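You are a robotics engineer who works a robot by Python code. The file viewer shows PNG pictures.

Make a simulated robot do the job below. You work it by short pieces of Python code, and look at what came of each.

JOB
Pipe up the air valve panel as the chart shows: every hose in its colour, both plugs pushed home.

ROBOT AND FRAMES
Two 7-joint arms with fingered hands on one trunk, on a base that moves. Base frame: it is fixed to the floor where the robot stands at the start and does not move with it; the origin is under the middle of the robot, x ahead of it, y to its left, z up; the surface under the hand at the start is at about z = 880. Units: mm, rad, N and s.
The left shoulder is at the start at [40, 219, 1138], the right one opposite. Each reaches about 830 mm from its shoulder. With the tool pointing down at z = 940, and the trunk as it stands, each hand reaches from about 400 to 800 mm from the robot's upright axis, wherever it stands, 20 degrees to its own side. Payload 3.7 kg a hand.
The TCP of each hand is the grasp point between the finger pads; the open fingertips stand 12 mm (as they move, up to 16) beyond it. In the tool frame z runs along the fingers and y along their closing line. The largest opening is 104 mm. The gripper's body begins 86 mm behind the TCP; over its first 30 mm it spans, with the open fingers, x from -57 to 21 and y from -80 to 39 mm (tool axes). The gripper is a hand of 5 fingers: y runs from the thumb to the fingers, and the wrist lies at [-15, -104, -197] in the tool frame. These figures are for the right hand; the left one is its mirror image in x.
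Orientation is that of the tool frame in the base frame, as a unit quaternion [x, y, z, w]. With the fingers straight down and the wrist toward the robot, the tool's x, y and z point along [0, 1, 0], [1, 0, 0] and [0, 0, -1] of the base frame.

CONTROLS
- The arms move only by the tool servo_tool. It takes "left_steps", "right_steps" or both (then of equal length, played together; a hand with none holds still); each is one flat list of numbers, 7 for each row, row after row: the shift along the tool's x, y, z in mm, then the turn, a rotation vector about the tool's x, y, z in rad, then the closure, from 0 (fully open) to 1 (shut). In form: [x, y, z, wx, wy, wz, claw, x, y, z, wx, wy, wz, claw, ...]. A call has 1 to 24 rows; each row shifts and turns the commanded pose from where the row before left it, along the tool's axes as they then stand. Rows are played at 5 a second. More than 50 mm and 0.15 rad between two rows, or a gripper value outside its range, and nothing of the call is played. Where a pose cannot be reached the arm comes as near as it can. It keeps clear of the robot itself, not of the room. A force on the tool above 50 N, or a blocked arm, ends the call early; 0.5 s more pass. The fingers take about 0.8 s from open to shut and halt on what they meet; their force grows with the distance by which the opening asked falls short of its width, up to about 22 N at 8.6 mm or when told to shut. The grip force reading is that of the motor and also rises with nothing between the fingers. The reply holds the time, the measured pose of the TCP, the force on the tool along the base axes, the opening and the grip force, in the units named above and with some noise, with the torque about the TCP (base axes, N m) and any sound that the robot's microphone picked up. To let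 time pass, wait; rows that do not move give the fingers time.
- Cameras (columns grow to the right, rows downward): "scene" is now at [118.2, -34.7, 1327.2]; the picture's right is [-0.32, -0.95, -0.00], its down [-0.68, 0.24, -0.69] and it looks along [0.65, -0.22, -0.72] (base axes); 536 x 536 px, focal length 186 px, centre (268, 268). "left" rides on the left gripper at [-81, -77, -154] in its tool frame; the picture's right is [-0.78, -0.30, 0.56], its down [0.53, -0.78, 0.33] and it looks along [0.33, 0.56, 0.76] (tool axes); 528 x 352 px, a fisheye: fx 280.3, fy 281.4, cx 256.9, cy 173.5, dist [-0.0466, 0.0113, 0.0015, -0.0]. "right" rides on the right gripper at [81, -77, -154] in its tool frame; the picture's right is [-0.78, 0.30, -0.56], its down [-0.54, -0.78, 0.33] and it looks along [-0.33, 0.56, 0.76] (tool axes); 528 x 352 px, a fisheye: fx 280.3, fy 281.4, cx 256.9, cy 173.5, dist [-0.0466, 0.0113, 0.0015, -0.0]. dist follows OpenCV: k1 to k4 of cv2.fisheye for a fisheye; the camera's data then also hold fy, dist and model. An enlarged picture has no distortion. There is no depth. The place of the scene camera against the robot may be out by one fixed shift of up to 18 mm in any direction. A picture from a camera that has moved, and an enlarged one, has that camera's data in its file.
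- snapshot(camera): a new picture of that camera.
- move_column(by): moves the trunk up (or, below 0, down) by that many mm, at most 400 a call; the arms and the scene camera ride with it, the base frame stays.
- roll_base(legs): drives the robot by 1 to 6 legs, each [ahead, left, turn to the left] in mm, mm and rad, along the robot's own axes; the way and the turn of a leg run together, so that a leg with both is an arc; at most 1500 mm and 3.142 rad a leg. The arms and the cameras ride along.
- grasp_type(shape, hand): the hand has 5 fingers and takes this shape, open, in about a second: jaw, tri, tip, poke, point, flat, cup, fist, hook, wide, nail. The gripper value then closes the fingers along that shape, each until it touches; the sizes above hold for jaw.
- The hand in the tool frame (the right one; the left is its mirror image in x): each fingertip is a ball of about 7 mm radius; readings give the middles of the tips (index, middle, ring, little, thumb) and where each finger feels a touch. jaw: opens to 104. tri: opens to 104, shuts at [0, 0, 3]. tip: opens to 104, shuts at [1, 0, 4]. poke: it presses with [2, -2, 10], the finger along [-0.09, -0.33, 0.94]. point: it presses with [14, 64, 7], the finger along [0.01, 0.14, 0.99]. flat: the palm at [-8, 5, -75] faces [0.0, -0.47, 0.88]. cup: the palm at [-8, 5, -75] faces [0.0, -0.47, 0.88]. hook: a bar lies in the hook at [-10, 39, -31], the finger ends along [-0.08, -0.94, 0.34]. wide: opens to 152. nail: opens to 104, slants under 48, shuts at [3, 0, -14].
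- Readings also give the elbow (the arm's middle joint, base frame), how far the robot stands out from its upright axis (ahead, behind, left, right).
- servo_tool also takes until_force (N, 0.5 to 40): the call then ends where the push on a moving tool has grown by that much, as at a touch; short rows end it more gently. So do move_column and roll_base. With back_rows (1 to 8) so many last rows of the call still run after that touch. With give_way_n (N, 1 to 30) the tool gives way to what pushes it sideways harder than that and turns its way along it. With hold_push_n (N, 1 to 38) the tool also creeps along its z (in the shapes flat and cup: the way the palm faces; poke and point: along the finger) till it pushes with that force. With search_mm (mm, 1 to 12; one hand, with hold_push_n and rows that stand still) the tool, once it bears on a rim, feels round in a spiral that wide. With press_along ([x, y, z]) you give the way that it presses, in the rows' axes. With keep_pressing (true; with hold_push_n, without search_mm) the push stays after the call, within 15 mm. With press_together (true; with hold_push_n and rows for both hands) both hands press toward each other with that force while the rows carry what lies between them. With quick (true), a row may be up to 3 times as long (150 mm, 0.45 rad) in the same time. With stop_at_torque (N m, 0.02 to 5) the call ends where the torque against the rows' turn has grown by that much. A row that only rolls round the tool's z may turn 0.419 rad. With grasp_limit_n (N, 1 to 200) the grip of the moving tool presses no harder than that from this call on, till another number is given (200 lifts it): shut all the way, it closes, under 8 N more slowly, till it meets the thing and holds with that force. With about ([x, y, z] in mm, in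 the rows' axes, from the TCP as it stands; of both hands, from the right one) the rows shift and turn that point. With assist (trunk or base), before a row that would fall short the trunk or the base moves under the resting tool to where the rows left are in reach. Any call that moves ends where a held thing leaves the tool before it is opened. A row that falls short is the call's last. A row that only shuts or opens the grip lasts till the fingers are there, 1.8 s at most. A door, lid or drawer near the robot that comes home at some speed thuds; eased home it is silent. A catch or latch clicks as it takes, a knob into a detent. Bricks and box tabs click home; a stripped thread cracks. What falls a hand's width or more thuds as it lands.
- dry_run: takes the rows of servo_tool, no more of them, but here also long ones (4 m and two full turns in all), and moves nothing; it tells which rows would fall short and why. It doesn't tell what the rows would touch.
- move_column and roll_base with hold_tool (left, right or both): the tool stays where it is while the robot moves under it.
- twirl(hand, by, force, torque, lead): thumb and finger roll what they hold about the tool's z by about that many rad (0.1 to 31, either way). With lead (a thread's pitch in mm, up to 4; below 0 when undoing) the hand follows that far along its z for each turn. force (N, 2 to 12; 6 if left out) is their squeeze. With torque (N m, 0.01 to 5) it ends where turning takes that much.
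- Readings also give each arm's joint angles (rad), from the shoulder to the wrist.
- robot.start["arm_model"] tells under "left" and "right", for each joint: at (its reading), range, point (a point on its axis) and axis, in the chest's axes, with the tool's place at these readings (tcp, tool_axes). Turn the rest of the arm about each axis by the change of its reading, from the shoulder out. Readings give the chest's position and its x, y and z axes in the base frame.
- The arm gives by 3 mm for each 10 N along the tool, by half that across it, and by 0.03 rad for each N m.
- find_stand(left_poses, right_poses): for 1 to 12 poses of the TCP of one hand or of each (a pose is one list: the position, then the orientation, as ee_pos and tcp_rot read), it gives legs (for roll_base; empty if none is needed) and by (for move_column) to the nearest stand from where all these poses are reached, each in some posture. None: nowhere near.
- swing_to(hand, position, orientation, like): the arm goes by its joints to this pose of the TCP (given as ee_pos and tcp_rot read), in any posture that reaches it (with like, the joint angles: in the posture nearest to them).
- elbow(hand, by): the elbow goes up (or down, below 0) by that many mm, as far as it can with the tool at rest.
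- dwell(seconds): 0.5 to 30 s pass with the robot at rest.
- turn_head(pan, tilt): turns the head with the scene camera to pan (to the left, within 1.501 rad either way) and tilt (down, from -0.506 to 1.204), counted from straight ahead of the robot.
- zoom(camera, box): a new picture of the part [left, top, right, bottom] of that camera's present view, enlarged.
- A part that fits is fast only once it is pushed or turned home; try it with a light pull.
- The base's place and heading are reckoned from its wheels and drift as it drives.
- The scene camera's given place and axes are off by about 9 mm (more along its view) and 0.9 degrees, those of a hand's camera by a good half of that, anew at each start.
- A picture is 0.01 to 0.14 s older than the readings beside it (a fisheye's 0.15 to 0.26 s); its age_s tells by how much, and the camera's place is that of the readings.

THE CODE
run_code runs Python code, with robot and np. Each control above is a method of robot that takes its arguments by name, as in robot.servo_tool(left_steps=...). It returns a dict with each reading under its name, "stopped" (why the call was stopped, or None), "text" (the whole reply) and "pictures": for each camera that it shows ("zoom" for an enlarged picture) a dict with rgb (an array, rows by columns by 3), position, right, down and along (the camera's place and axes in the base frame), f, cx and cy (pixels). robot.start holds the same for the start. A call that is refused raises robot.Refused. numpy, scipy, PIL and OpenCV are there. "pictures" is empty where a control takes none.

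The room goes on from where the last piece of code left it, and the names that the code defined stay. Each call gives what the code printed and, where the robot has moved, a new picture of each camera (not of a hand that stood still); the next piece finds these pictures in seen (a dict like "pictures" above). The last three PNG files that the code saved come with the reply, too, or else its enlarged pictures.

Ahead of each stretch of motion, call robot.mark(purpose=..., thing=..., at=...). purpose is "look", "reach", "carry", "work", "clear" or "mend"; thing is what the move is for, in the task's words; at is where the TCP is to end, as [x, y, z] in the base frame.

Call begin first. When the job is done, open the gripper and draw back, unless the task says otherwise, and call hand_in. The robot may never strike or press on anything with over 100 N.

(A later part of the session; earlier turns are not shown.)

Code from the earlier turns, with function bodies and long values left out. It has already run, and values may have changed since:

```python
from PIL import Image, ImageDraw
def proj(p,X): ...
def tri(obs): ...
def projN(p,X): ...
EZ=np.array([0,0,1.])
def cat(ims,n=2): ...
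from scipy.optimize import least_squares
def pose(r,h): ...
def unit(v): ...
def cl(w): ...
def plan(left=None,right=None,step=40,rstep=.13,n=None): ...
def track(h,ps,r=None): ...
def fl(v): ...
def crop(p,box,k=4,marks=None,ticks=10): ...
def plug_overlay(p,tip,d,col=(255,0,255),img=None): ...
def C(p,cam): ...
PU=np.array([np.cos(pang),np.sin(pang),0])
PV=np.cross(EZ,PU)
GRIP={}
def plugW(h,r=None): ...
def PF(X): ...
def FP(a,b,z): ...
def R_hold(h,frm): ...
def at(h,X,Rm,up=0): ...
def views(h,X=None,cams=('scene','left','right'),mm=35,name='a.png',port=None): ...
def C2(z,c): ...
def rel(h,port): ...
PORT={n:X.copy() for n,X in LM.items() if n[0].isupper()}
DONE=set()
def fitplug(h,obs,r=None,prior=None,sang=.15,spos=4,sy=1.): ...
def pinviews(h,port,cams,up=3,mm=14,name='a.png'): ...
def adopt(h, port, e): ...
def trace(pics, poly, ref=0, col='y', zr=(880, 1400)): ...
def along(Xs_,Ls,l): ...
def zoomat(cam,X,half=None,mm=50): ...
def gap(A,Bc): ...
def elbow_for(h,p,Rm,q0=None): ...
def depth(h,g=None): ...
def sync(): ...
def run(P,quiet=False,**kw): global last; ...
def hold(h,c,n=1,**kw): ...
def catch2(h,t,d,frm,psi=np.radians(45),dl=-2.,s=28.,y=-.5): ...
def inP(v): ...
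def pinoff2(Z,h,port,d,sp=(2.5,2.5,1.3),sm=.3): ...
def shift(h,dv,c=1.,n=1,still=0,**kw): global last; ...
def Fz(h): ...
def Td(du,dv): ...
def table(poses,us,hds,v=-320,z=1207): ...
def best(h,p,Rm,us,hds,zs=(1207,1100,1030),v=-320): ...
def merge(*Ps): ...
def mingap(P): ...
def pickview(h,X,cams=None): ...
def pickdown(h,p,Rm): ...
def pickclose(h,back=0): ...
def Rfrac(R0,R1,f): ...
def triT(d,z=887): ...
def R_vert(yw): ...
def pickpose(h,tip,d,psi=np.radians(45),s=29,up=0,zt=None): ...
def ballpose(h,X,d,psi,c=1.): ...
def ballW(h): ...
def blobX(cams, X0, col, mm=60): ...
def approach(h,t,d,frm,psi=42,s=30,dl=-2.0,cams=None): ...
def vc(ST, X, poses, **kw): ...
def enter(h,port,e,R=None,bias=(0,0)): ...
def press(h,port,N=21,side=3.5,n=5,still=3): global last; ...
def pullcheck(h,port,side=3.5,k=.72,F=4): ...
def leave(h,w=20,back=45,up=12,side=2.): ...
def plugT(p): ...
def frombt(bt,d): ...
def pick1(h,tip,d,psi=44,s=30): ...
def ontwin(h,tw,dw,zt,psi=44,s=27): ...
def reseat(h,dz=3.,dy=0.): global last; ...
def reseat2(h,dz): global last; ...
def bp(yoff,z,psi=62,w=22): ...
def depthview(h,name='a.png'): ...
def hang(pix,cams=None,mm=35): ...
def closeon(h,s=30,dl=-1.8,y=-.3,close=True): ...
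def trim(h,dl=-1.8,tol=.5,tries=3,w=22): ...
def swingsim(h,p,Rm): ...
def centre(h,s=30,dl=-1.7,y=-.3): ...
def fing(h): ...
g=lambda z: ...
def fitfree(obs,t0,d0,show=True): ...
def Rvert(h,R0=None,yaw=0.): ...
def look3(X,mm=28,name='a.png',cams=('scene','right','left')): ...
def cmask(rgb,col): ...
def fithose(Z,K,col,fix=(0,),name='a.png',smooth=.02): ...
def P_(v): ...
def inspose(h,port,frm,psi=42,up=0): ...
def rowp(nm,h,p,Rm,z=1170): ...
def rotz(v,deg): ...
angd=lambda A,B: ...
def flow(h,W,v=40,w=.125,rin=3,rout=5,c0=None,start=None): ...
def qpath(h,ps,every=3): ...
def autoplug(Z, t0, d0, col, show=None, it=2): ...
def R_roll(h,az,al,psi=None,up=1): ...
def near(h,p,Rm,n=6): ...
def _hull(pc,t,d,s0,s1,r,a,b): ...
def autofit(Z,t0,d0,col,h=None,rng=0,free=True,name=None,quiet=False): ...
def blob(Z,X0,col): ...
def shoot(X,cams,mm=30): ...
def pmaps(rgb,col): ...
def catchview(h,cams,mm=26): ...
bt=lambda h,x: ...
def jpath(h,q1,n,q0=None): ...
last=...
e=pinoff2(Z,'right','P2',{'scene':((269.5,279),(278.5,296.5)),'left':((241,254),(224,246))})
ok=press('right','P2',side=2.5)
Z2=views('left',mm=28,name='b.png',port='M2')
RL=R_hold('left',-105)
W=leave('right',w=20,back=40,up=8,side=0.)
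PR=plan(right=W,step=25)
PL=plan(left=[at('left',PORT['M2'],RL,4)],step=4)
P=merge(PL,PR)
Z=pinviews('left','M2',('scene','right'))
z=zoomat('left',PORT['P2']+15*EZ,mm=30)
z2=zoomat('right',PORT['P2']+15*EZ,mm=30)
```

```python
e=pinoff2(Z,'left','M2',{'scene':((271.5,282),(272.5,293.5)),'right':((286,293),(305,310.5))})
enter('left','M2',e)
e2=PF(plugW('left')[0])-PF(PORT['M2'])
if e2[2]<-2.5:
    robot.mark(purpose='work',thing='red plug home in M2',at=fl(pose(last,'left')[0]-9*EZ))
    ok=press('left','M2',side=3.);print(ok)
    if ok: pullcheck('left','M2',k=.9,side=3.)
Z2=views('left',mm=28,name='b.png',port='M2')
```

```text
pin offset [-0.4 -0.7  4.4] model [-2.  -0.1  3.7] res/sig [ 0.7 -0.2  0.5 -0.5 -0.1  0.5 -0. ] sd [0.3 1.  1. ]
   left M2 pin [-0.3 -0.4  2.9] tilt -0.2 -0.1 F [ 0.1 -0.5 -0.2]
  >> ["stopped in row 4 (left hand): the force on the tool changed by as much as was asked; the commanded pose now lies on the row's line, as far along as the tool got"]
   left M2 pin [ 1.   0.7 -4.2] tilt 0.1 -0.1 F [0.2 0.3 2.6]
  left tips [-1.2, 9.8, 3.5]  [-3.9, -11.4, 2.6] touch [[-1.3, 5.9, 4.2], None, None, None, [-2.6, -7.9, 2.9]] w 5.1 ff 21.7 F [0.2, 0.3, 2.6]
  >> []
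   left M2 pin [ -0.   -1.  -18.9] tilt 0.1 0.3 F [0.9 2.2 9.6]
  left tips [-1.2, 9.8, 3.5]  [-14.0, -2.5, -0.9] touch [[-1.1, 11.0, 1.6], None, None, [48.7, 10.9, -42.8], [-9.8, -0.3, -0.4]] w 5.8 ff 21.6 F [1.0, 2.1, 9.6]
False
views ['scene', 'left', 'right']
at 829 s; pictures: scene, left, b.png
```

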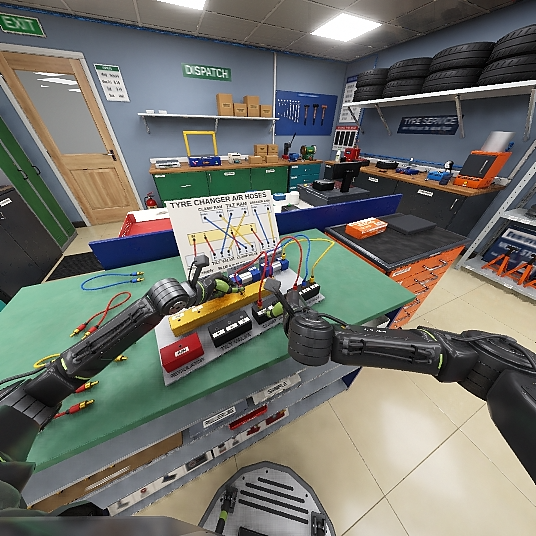

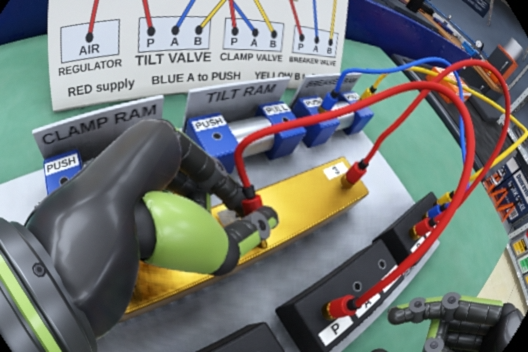

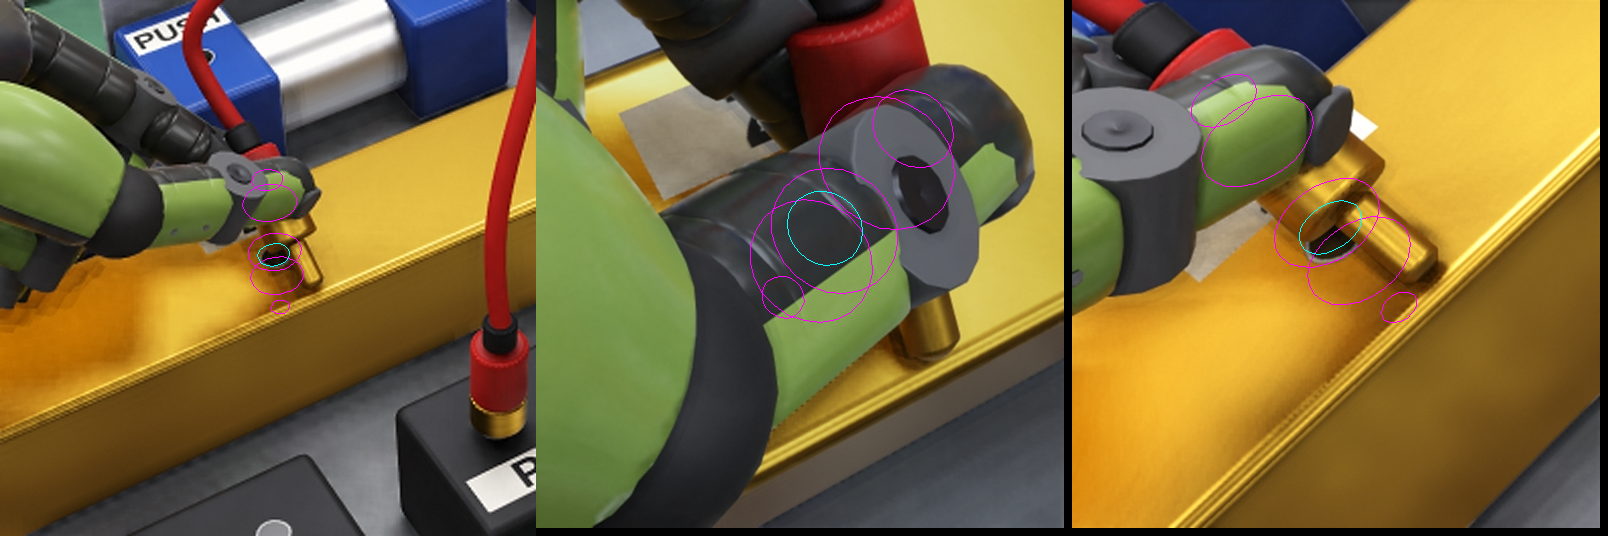

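```python
t,d=fitfree([(Z2['scene'],'scene',0,(315,282),.6),(Z2['scene'],'scene',47,(237,133),.6),(Z2['right'],'right',0,(349,262),.5),(Z2['right'],'right',47,(60,27),.6),(Z2['right'],'right',14,(265,192),.6),(Z2['left'],'left',0,(392,343),.6)],PORT['M2']-15*PV,unit(-EZ-PV*.8))
p,Rm=pose(last,'left');tt,dt=Rm.T@(t-p),Rm.T@d;print(tt,dt)
for i in(0,4):
    f=np.array(last['left_fingertips'][i]);s_=(tt-f)@dt;v=f-(tt-s_*dt);print(i,'s %.1f'%s_,'offset',v,np.linalg.norm(v))
print([np.round(PF(p+Rm@np.array(f))) for f in last['left_fingertips']])
Z=look3(t-25*d,mm=45)
```

```text
tip [210.7  66.2 931.3] dir [ 0.  -0.8 -0.5] res [-0.7  1.3 -2.2 -1.   0.4 -0.4  1.2 -0.7  0.2 -0.4  0.5  0.4]
[  4.3 -12.8  17.7] [ 0.3 -0.8  0.6]
0 s 27.0 offset [3.2 2.3 1.2] 4.104353348148727
4 s 24.4 offset [-10.5  -8.1  -4.7] 14.004177661022375
[array([209.,  91., 942.]), array([155.,  97., 973.]), array([137.,  98., 963.]), array([126., 100., 958.]), array([210.,  80., 956.])]
at 829 s; pictures: a.png
```

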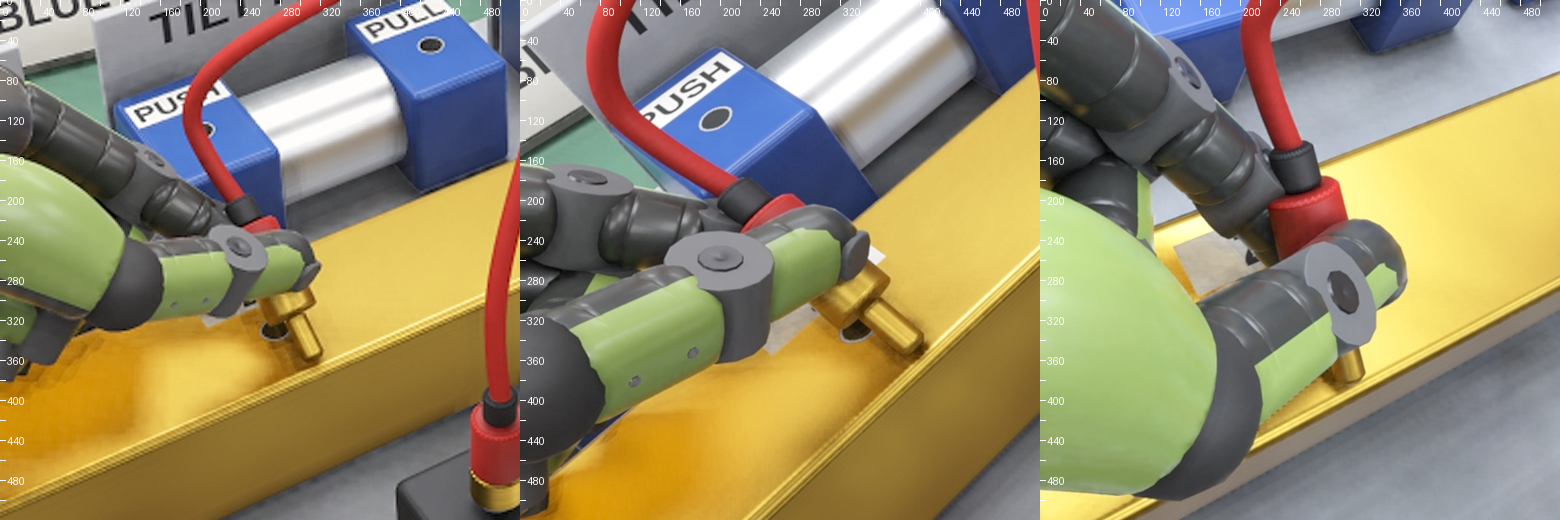

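```python
Z=shoot(FP(270,50,1030),('scene','right','left'),130)
K=[PORT['P2']+33*EZ,FP(240,0,1010),FP(275,5,1060),FP(305,40,1075),FP(275,90,1030),FP(225,115,995),t-47*d]
HX,Hs=fithose(Z,K,'r',fix=(0,-1))
print([(int(Hs[i]),*np.round(PF(HX[i])).astype(int).tolist()) for i in range(0,len(HX),7)])
```

```text
[(0, 227, 0, 964), (23, 230, 4, 987), (42, 234, 8, 1004), (58, 241, 13, 1019), (78, 252, 17, 1034), (105, 270, 21, 1054), (134, 290, 25, 1074), (152, 300, 37, 1080), (182, 291, 60, 1064), (224, 270, 85, 1039), (261, 246, 104, 1017), (290, 224, 115, 1001), (310, 209, 118, 988), (327, 204, 114, 973)]
at 829 s; pictures: a.png
```

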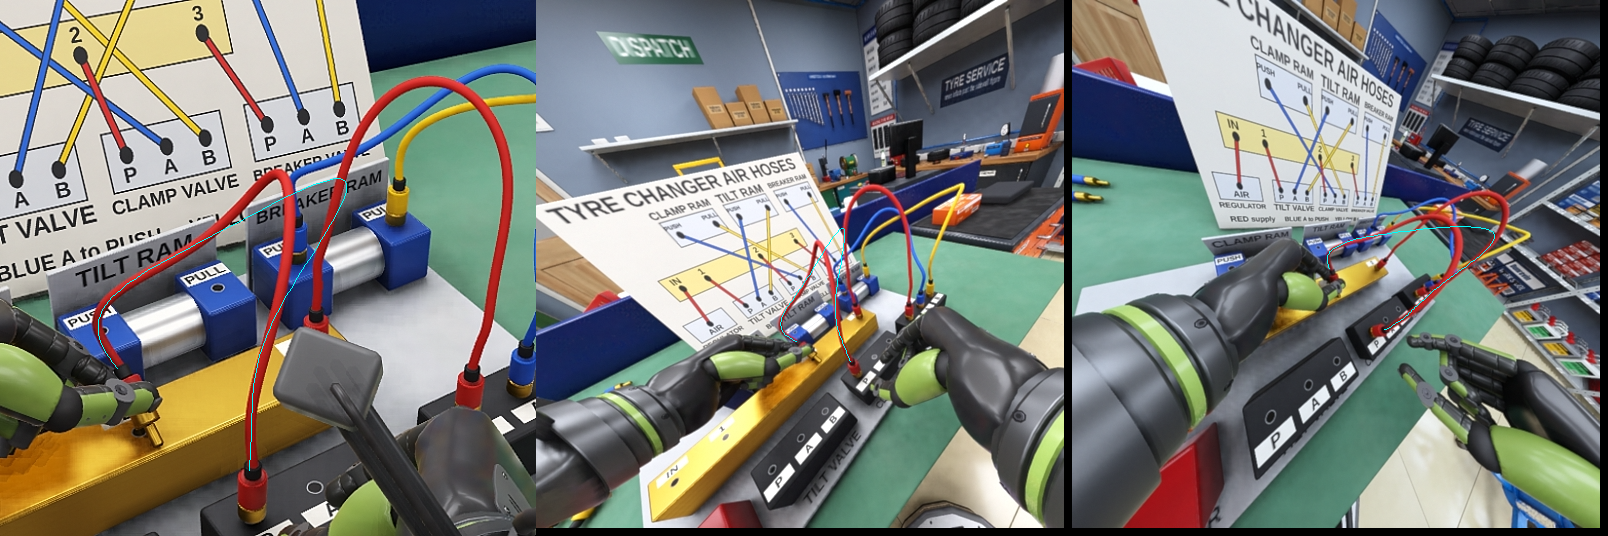

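```python
Xa,e_=tri([(C(Z['scene'],'scene'),283,173),(C(Z['right'],'right'),282,243),(C(Z['left'],'left'),376,213)]);print(PF(Xa),e_)
K=[PORT['P2']+33*EZ,FP(236,4,1005),FP(252,10,1045),Xa,FP(262,65,1055),FP(238,98,1020),FP(210,112,990),t-47*d]
HX,Hs=fithose(Z,K,'r',fix=(0,3,-1))
print([(int(Hs[i]),*np.round(PF(HX[i])).astype(int).tolist()) for i in range(0,len(HX),6)])
```

```text
[ 287.6   68.4 1071.5] [0.4, 2.7, 3.1]
[(0, 227, 0, 964), (19, 229, 5, 983), (39, 234, 8, 1001), (59, 242, 11, 1019), (78, 251, 17, 1036), (98, 261, 25, 1051), (119, 272, 39, 1063), (140, 282, 54, 1071), (156, 288, 69, 1071), (171, 289, 82, 1063), (188, 284, 90, 1049), (205, 276, 96, 1036), (221, 264, 100, 1026), (238, 250, 103, 1017), (255, 235, 108, 1009), (271, 222, 113, 1002), (286, 211, 117, 993), (299, 205, 117, 982), (316, 205, 112, 966)]
at 829 s; pictures: a.png
```

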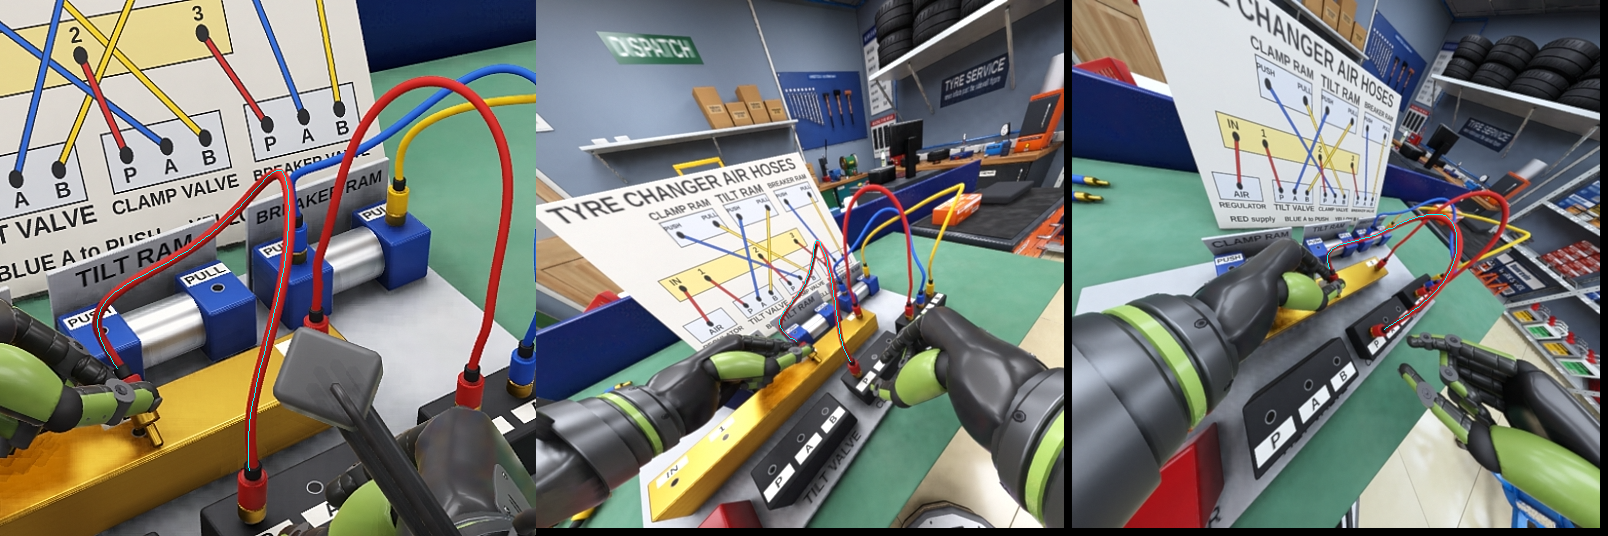

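```python
p,Rm=pose(last,'left')
robot.mark(purpose='mend',thing='red plug tilted beside M2',at=fl(p+12*EZ-4*PV))
shift('left',8*EZ,n=3,still=0,grasp_limit_n=12);fing('left');print(PF(pose(last,'left')[0])-PF(p))
shift('left',8*EZ-4*PV,n=4,still=1,grasp_limit_n=12);fing('left');print(PF(pose(last,'left')[0])-PF(p))
Z=look3(PORT['M2']+22*EZ,mm=40)
```

```text
left tips [-4.2, 7.7, 3.9]  [-9.3, -10.3, 2.3] touch [[-4.7, 8.4, 3.8], None, None, None, [-6.9, -5.3, 2.9]] w 7.3 ff 12.0 F [-0.8, -3.0, 7.9]
[-0.3 -2.4  9.3]
  left tips [-4.9, 5.9, 2.9]  [5.1, -11.3, 2.3] touch [[-4.5, 4.2, 2.8], None, None, None, [2.1, -6.7, 2.9]] w 5.7 ff 12.0 F [0.8, -0.7, -0.1]
[-0.1 -5.6 13.3]
at 831 s; pictures: scene, left, a.png
```

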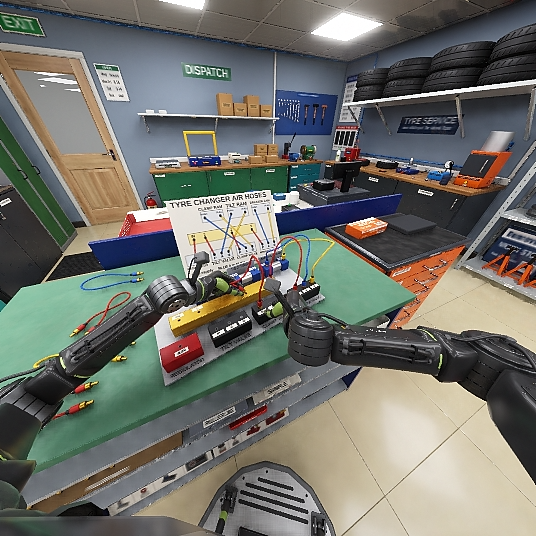

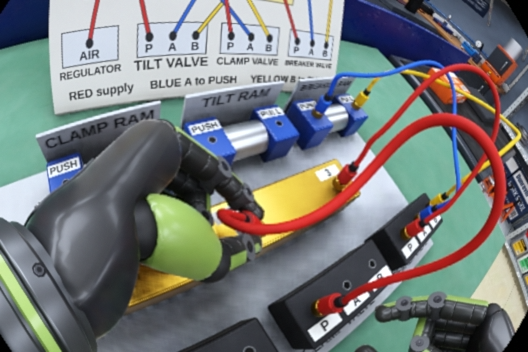

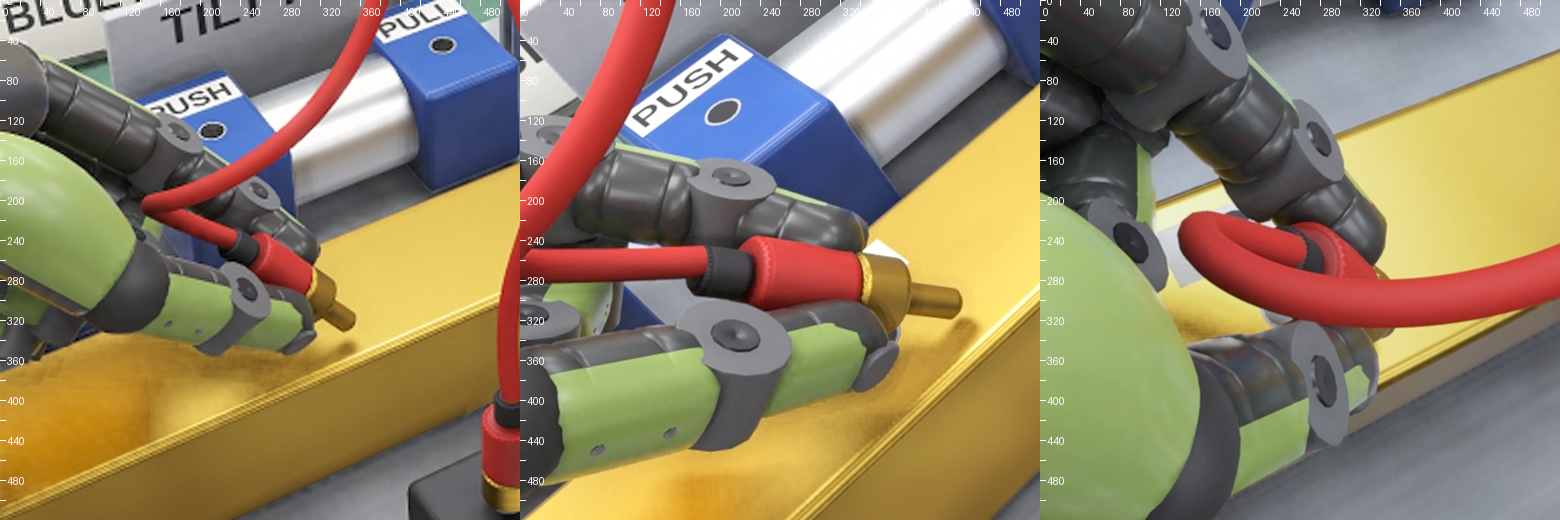

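```python
t,d=fitfree([(Z['scene'],'scene',0,(349,322),.6),(Z['scene'],'scene',47,(236,238),.6),(Z['scene'],'scene',39,(257,250),.6),(Z['right'],'right',0,(435,302),.4),(Z['right'],'right',47,(180,267),.4),(Z['right'],'right',39,(232,273),.4),(Z['right'],'right',14,(372,295),.5),(Z['left'],'left',39,(270,247),.8)],PORT['M2']+10*EZ+15*PU,unit(-EZ+PU*.8))
p,Rm=pose(last,'left');tt,dt=Rm.T@(t-p),Rm.T@d;print(tt,dt,'psi %.0f side %.0f'%(np.degrees(np.arctan2(dt[0],dt[2])),np.degrees(np.arcsin(dt[1]))))
for i in(0,4):
    f=np.array(last['left_fingertips'][i]);s_=(tt-f)@dt;v=f-(tt-s_*dt);print(i,'s %.1f'%s_,'offset',v,np.linalg.norm(v))
cat([plug_overlay(C(z,c),t,d,col=(0,255,255)) for c,z in Z.items()],3).save('a.png');GRIP['left']=(tt,dt)
```

```text
tip [220.7  72.2 933.1] dir [ 0.6 -0.1 -0.8] res [-0.4  1.6 -1.5  1.4 -1.7  2.7  0.6 -0.5  1.  -2.7 -0.1 -2.  -1.2 -1.7
 -1.4  4.1]
[ 8.1  2.  29.3] [0.3 0.1 1. ] psi 17 side 5
0 s 28.6 offset [-4.8  6.4  0.8] 8.056857693100097
4 s 27.8 offset [  5.  -10.9  -0.5] 11.961277128944664
at 831 s; pictures: a.png
```

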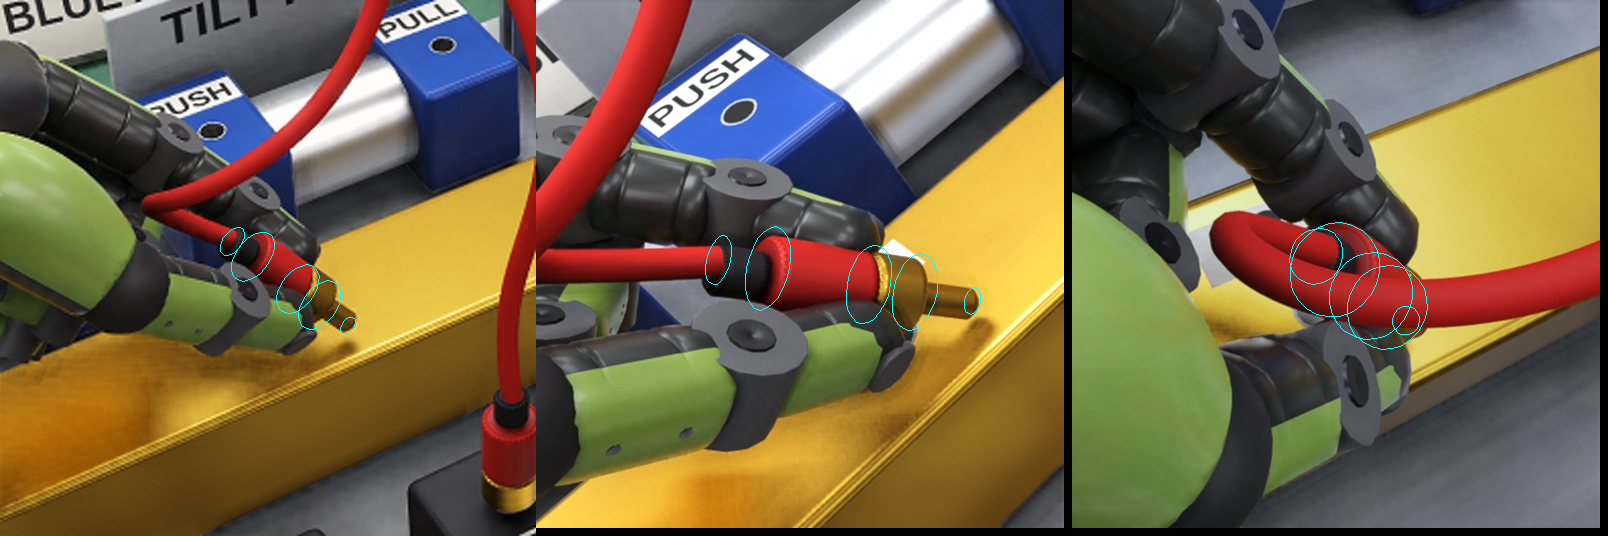

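```python
R0=pose(last,'left')[1];R1=Rvert('left');print(np.round([R1[:,2]@PU,R1[:,2]@PV,R1[2,2]],2))
W=[at('left',t,Rfrac(R0,R1,.15),9),at('left',PORT['M2']+4*PU-3*PV,Rfrac(R0,R1,.75),12),at('left',PORT['M2'],R1,5)]
FL=flow('left',W,v=12,w=.1,rin=2,rout=3);P={'left':FL};mingap(P);track('left',FL)
robot.mark(purpose='mend',thing='red plug to M2',at=fl(FL[-1][0]))
run(P);fing('left');rel('left','M2')
Z2=views('left',mm=28,name='b.png',port='M2')
Z=pinviews('left','M2',('scene','right'))
```

```text
[ 0.3 -0.1 -0.9]
  min hand gap 82 at row 8
  track left end [ 1.1   0.77 -1.    1.94  0.76 -1.63  1.6 ] min margin 0.37 maxerr 0.0
   left err [ 1.6 -1.7 -1.5] rot 0.003
  left tips [-1.1, 7.0, 3.4]  [3.4, -12.3, 2.8] touch [[-1.5, 6.6, 3.7], None, None, None, [2.7, -6.9, 3.1]] w 5.0 ff 12.3 F [-0.1, 0.1, -0.8]
   left M2 pin [ 1.6 -1.8  3.5] tilt -0.1 -0.1 F [-0.1  0.1 -0.8]
views ['scene', 'left', 'right']
at 833 s; pictures: scene, left, b.png, a.png
```

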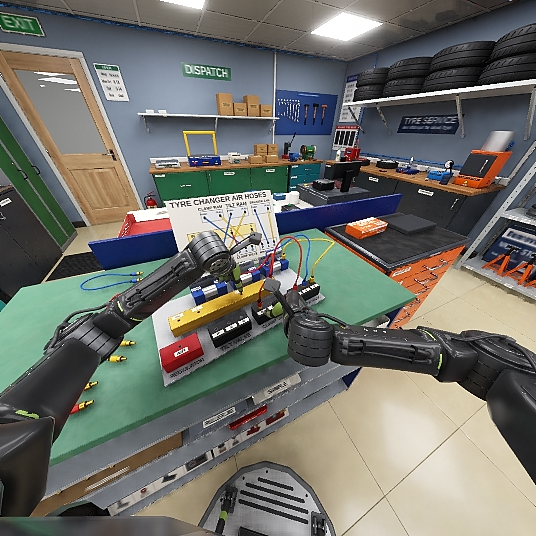

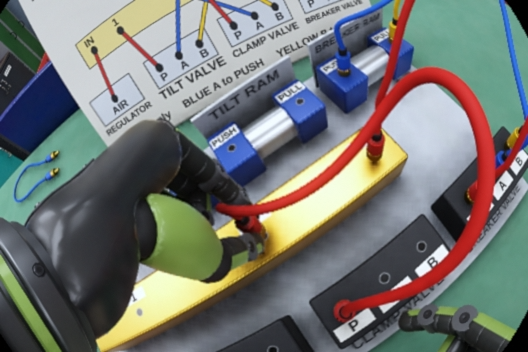

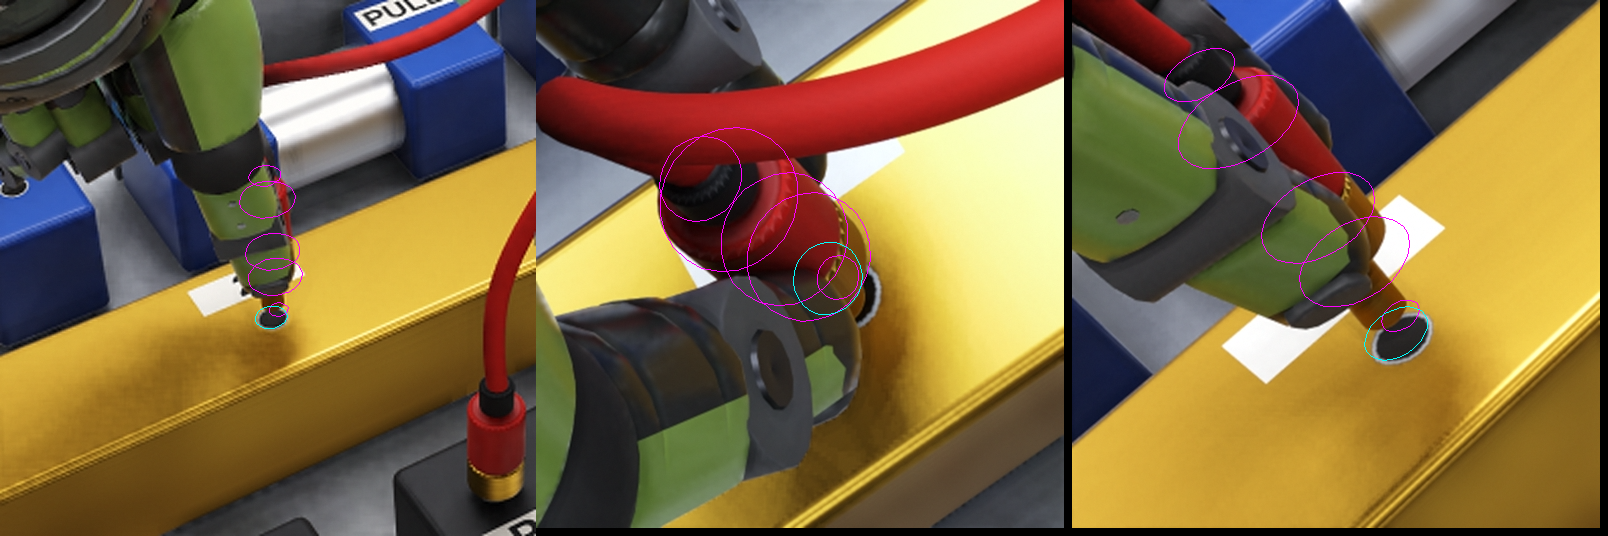

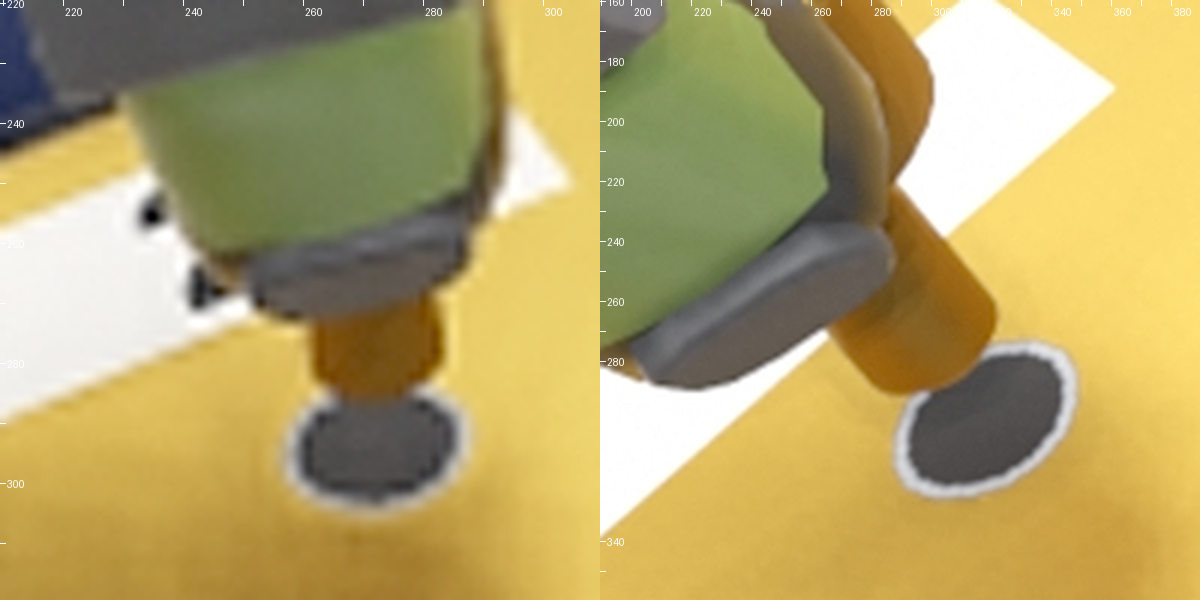

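```python
Zl=pinviews('left','M2',('left',),name='a.png');Z.update(Zl)
pc=C(Z['left'],'left');u0=proj(pc,PORT['M2']);print(u0,[np.round(proj(pc,PORT['M2']+v)-u0,1) for v in(PU,PV,EZ)])
```

```text
[286.5 271.3] [array([ 7.5, -5.3]), array([-4.6, -7.6]), array([-2.5, -1.8])]
at 833 s; pictures: a.png
```

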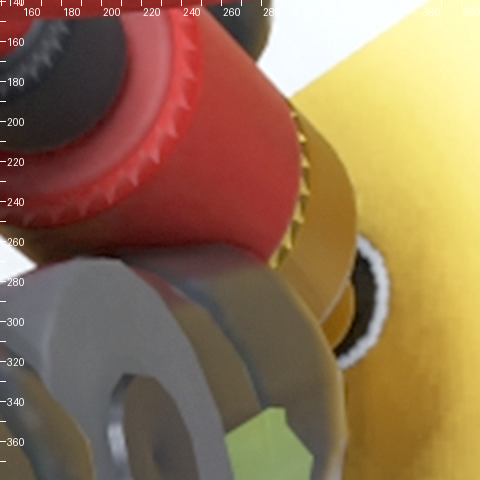

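```python
e=pinoff2(Z,'left','M2',{'scene':((272.5,279),(272,294.5)),'right':((299,273),(314.5,299.5)),'left':((295,289),(301,288))})
def enter(h,port,e,R=None,bias=(0,0),F=3):
    adopt(h,port,e);Rm=R if R is not None else pose(last,h)[1];X=PORT[port]+bias[0]*PU+bias[1]*PV;th0=np.array(last[h+'_fingertips'][4])
    robot.mark(purpose='work',thing='plug into '+port,at=fl(at(h,X,Rm,-12)[0]))
    run({h:[at(h,X,Rm,2.)]},quiet=True);e1=rel(h,port)
    run({h:[at(h,X,Rm,u) for u in(0,-3,-6,-9)]},until_force=F,quiet=True);e2=rel(h,port);fing(h);print('  thumb moved',np.round(np.array(last[h+'_fingertips'][4])-th0,1));return e2
enter('left','M2',e)
Z=pinviews('left','M2',('scene','right','left'),up=0)
```

```text
pin offset [ 0.3 -1.6  6. ] model [ 1.6 -1.8  3.5] res/sig [-0.5  0.1  1.9  1.   0.6 -0.2  0.7 -0.6 -0.8] sd [0.2 0.4 0.5]
   left M2 pin [0.2 0.7 2. ] tilt 0.0 -0.1 F [-0.4  1.5 -0.9]
  >> ["stopped in row 4 (left hand): the force on the tool changed by as much as was asked; the commanded pose now lies on the row's line, as far along as the tool got"]
   left M2 pin [-0.7  1.6 -5.7] tilt 0.1 -0.0 F [ 1.6  1.6 -0.3]
  left tips [-2.3, 6.6, 3.0]  [7.4, -11.8, 2.1] touch [[-1.5, 5.3, 3.3], None, None, None, [5.3, -6.5, 1.6]] w 5.3 ff 12.2 F [1.7, 1.5, -0.3]
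  thumb moved [ 4.   0.5 -0.7]
at 835 s; pictures: scene, left, a.png
```

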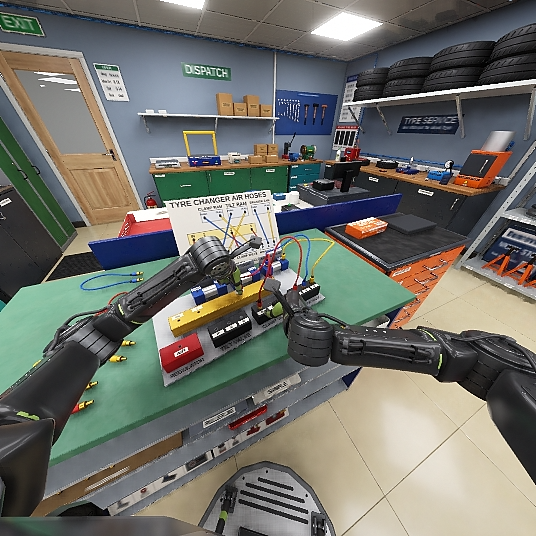

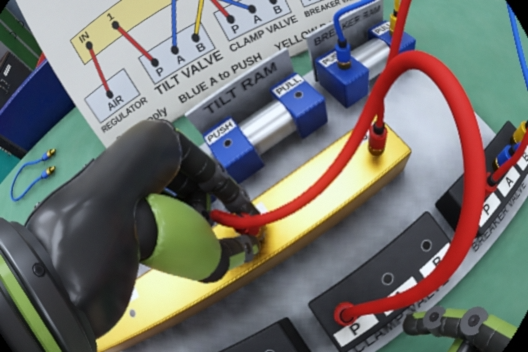

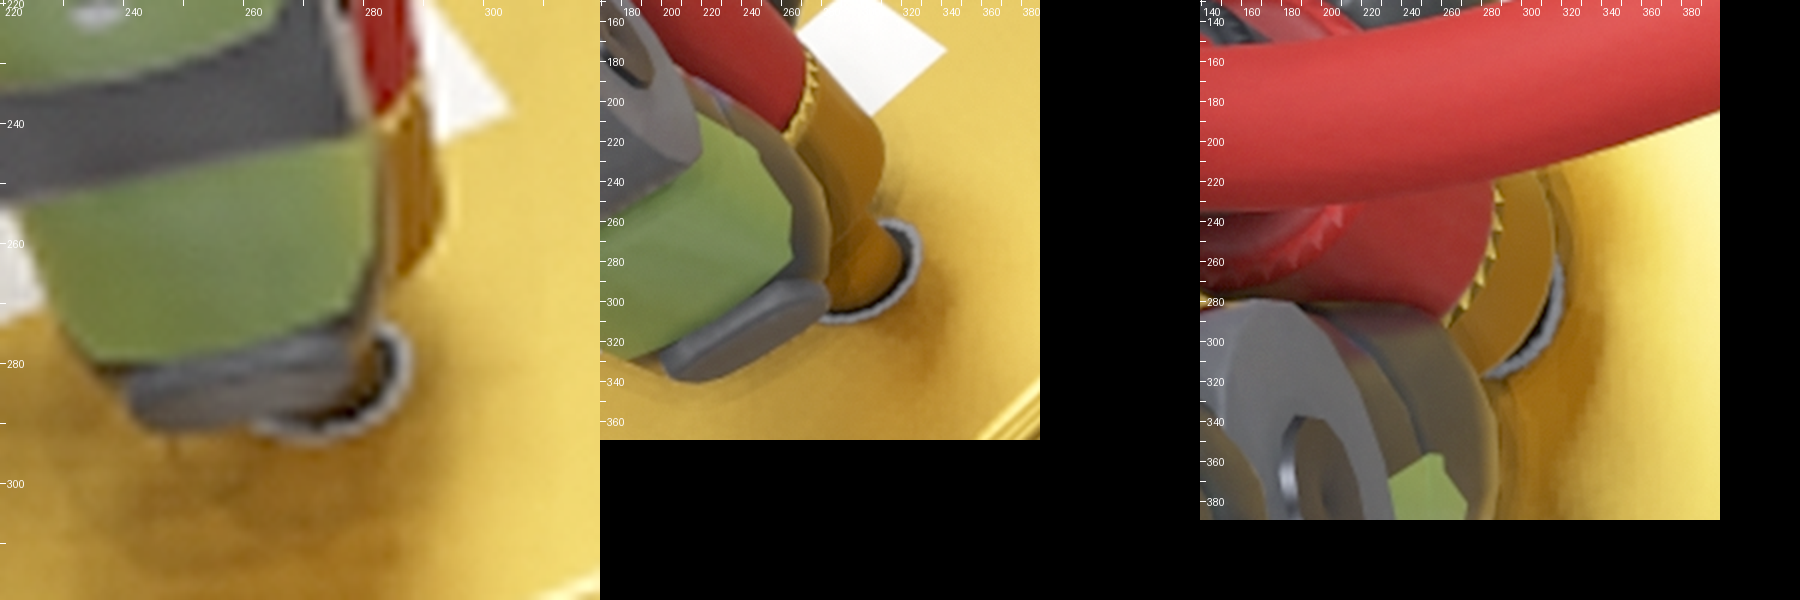

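```python
ts=PORT['M2']-6.5*EZ
p,Rm=pose(last,'left')
shift('left',-1.5*EZ+1*PU,n=1,still=0,grasp_limit_n=12);fing('left')
p,Rm=pose(last,'left');p1,R1,n1=catch2('left',ts,-EZ,-105,np.radians(42),dl=-1.6,s=31,y=-.5)
robot.mark(purpose='mend',thing='red plug standing in M2',at=fl(p1))
FL=[(p,Rm,cl(19))]+flow('left',[(p1,R1,cl(21))],v=10,w=.12,rin=1,rout=2,c0=cl(19))
run({'left':FL})
Z=catchview('left',('scene','right','left'))
```

```text
left tips [-2.3, 6.6, 3.0]  [7.4, -11.8, 2.1] touch [[-1.1, 5.1, 3.1], None, None, None, [5.3, -6.9, 2.3]] w 5.3 ff 11.8 F [0.1, 0.2, 2.9]
   left err [ 0.1 -1.7  0.7] rot 0.011
  left tips [-0.6, 17.1, 4.0]  [-0.2, -18.9, 2.8] touch None w 18.8 ff 0.0 F [0.4, 0.0, 0.0]
at 839 s; pictures: scene, left, a.png
```

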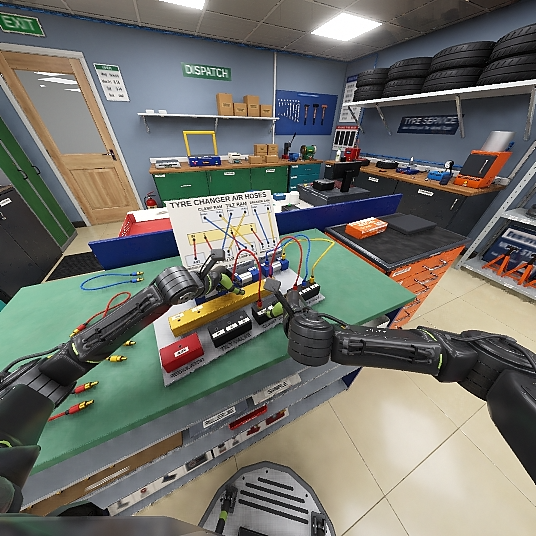

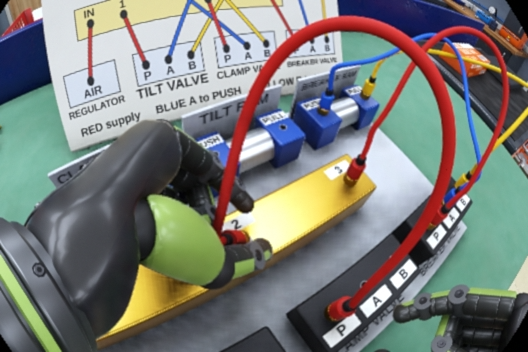

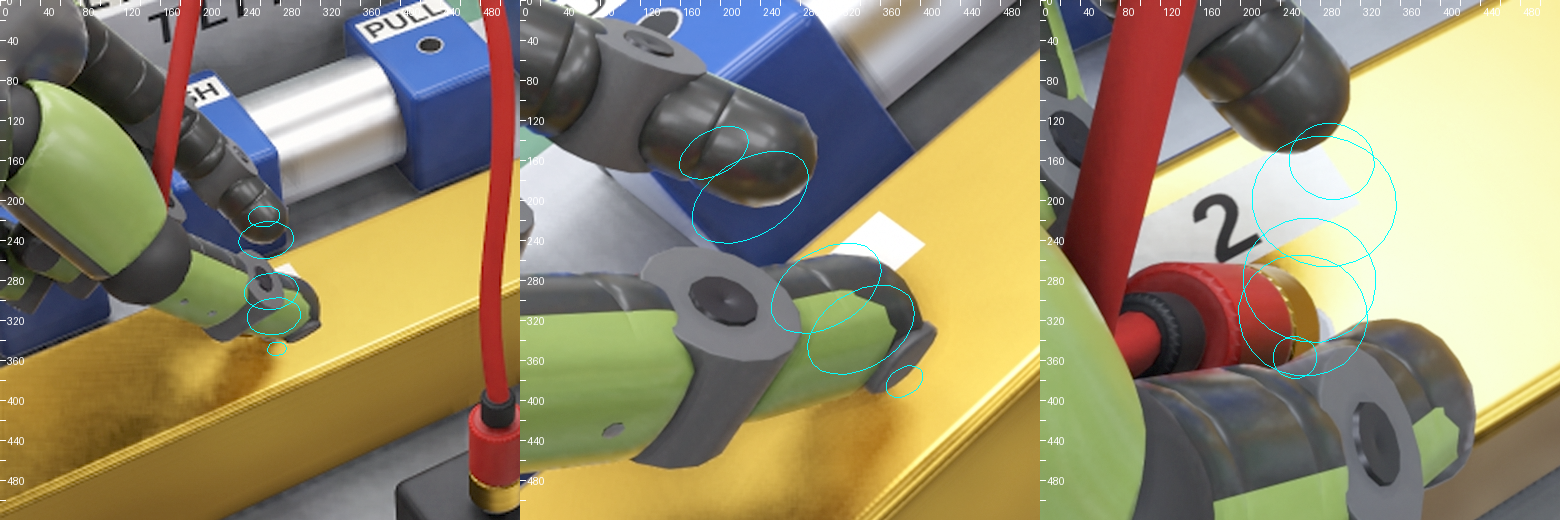

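```python
Xq=PORT['M2']+15*EZ-10*PU
Z=shoot(Xq,('left','right','scene'),30)
ims=[]
for c,z in Z.items():
    pc=C(z,c);im=Image.fromarray(g(z)['rgb']).copy();th=np.linspace(0,2*np.pi,25);ImageDraw.Draw(im).line([tuple(x) for x in projN(pc,PORT['M2']+4.2*(np.cos(th)[:,None]*PU+np.sin(th)[:,None]*PV))],fill='cyan');ims.append(dict(z,rgb=np.array(im)))
cat([crop(ims[0],(60,100,460,460),2,ticks=20),crop(ims[1],(100,100,500,460),2,ticks=20)],2).save('a.png')
Zh=shoot(FP(230,40,1040),('scene','right','left'),130);cat([Image.fromarray(z['rgb']) for z in Zh.values()],3).save('b.png')
```

```text
at 839 s; pictures: a.png, b.png
```

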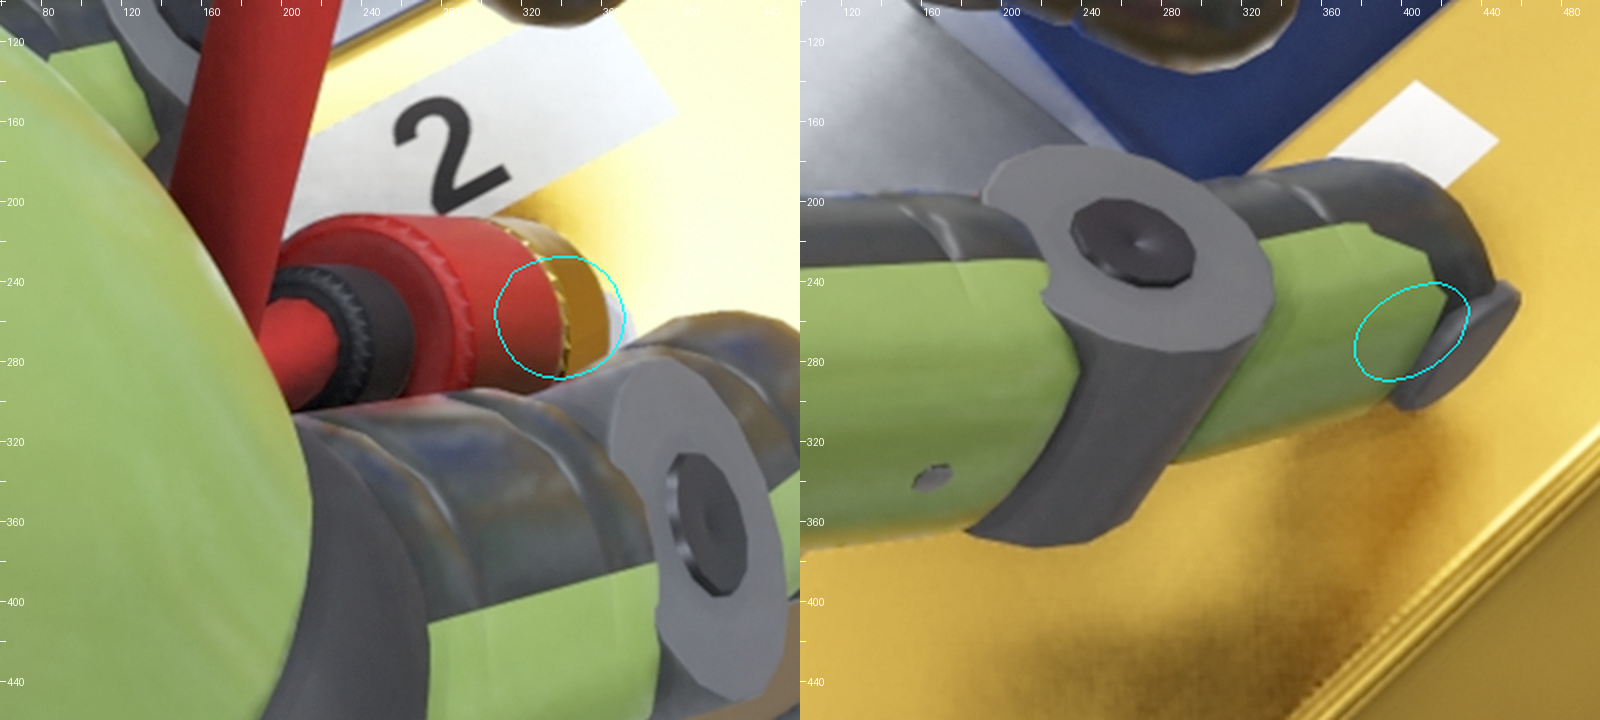

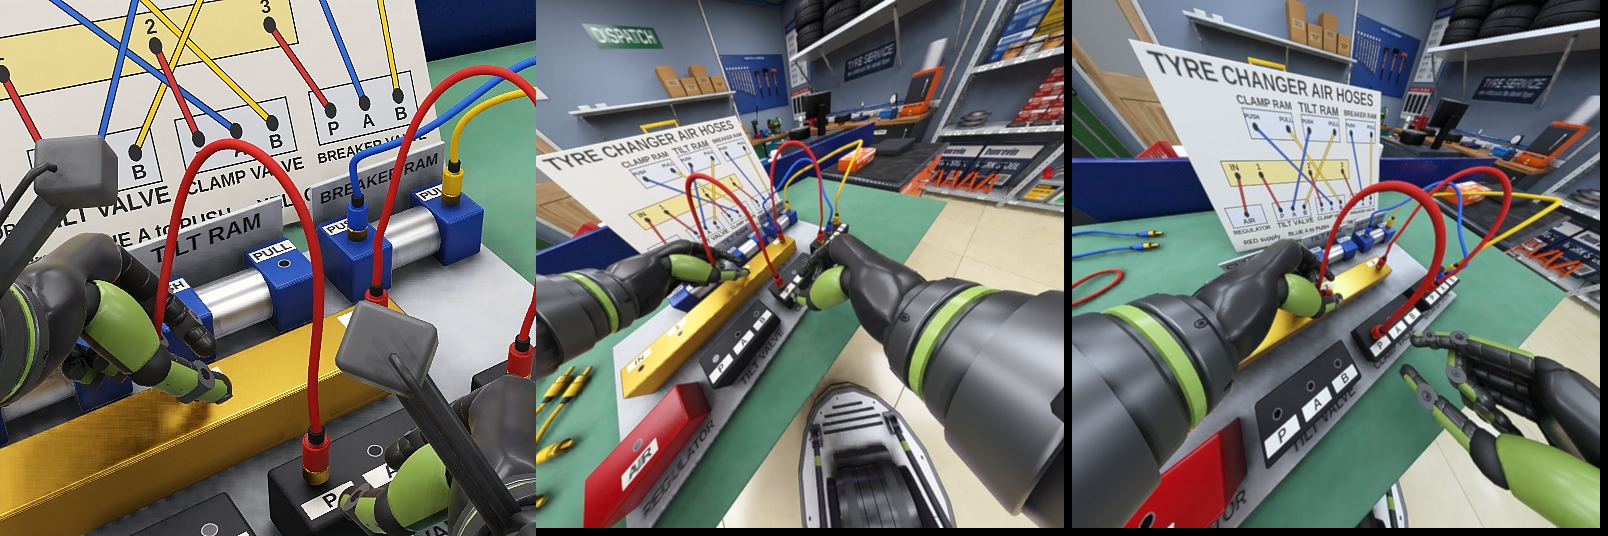

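```python
pc=C2(Z['left'],'left');ob=[(47,(207,268)),(39,(238,263)),(21,(287,258)),(14,(309,258))]
def res(x):
    d=unit(np.array(x[3]*PU+x[4]*PV-EZ));t=PORT['M2']+x[0]*PU+x[1]*PV+x[2]*EZ
    return np.r_[np.concatenate([(proj(pc,t-s_*d)-uv)/5 for s_,uv in ob]),x[0]/3,x[1]/3,(x[2]+1)/1.5]
so=least_squares(res,[0,0,0,.5,0]);x=so.x;d=unit(x[3]*PU+x[4]*PV-EZ);t=PORT['M2']+x[0]*PU+x[1]*PV+x[2]*EZ;print(np.round(x,2),np.round(so.fun,1),'tilt',np.degrees(np.arctan(x[3])),np.degrees(np.arctan(x[4])))
p,Rm=pose(last,'left');tt,dt=Rm.T@(t-p),Rm.T@d;print(tt,dt);depth('left',(tt,dt))
plug_overlay(pc,t,d,col=(0,255,255)).resize((900,900)).save('a.png')
Xa,e_=tri([(C(Zh['scene'],'scene'),232,146),(C(Zh['right'],'right'),160,177),(C(Zh['left'],'left'),325,187)]);print(PF(Xa),e_)
K=[PORT['P2']+33*EZ,FP(232,4,1010),FP(232,15,1060),Xa,FP(200,65,1070),FP(185,75,1015),t-68*d,t-47*d]
HX,Hs=fithose(Zh,K,'r',fix=(0,3,-1),name='b.png')
print([(int(Hs[i]),*np.round(PF(HX[i])).astype(int).tolist()) for i in range(0,len(HX),6)])
```

```text
[ 0.6  0.7 -0.9  0.6  0.2] [ 0.3 -0.2 -0.5  0.2  0.5  0.2 -0.3 -0.1  0.2  0.2  0.1] tilt 30.67280923309349 10.15184113086043
[18.   2.3 22.2] [0.2 0.3 0.9]
   left depth offset -13.7 (+ is outward), grip 22.0 from tip, y -4.0
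[ 226.2   64.3 1099. ] [2.4, 1.8, 0.8]
[(0, 227, 0, 964), (18, 227, 3, 982), (40, 231, 5, 1003), (63, 235, 8, 1026), (87, 238, 13, 1049), (109, 240, 21, 1070), (131, 238, 34, 1087), (150, 233, 49, 1097), (168, 226, 65, 1099), (187, 218, 80, 1089), (210, 209, 88, 1071), (237, 199, 89, 1046), (265, 189, 83, 1020), (284, 182, 75, 1004), (290, 180, 73, 1004), (302, 182, 75, 1016), (314, 186, 79, 1027), (321, 188, 81, 1024), (349, 187, 79, 997)]
at 839 s; pictures: a.png, b.png
```

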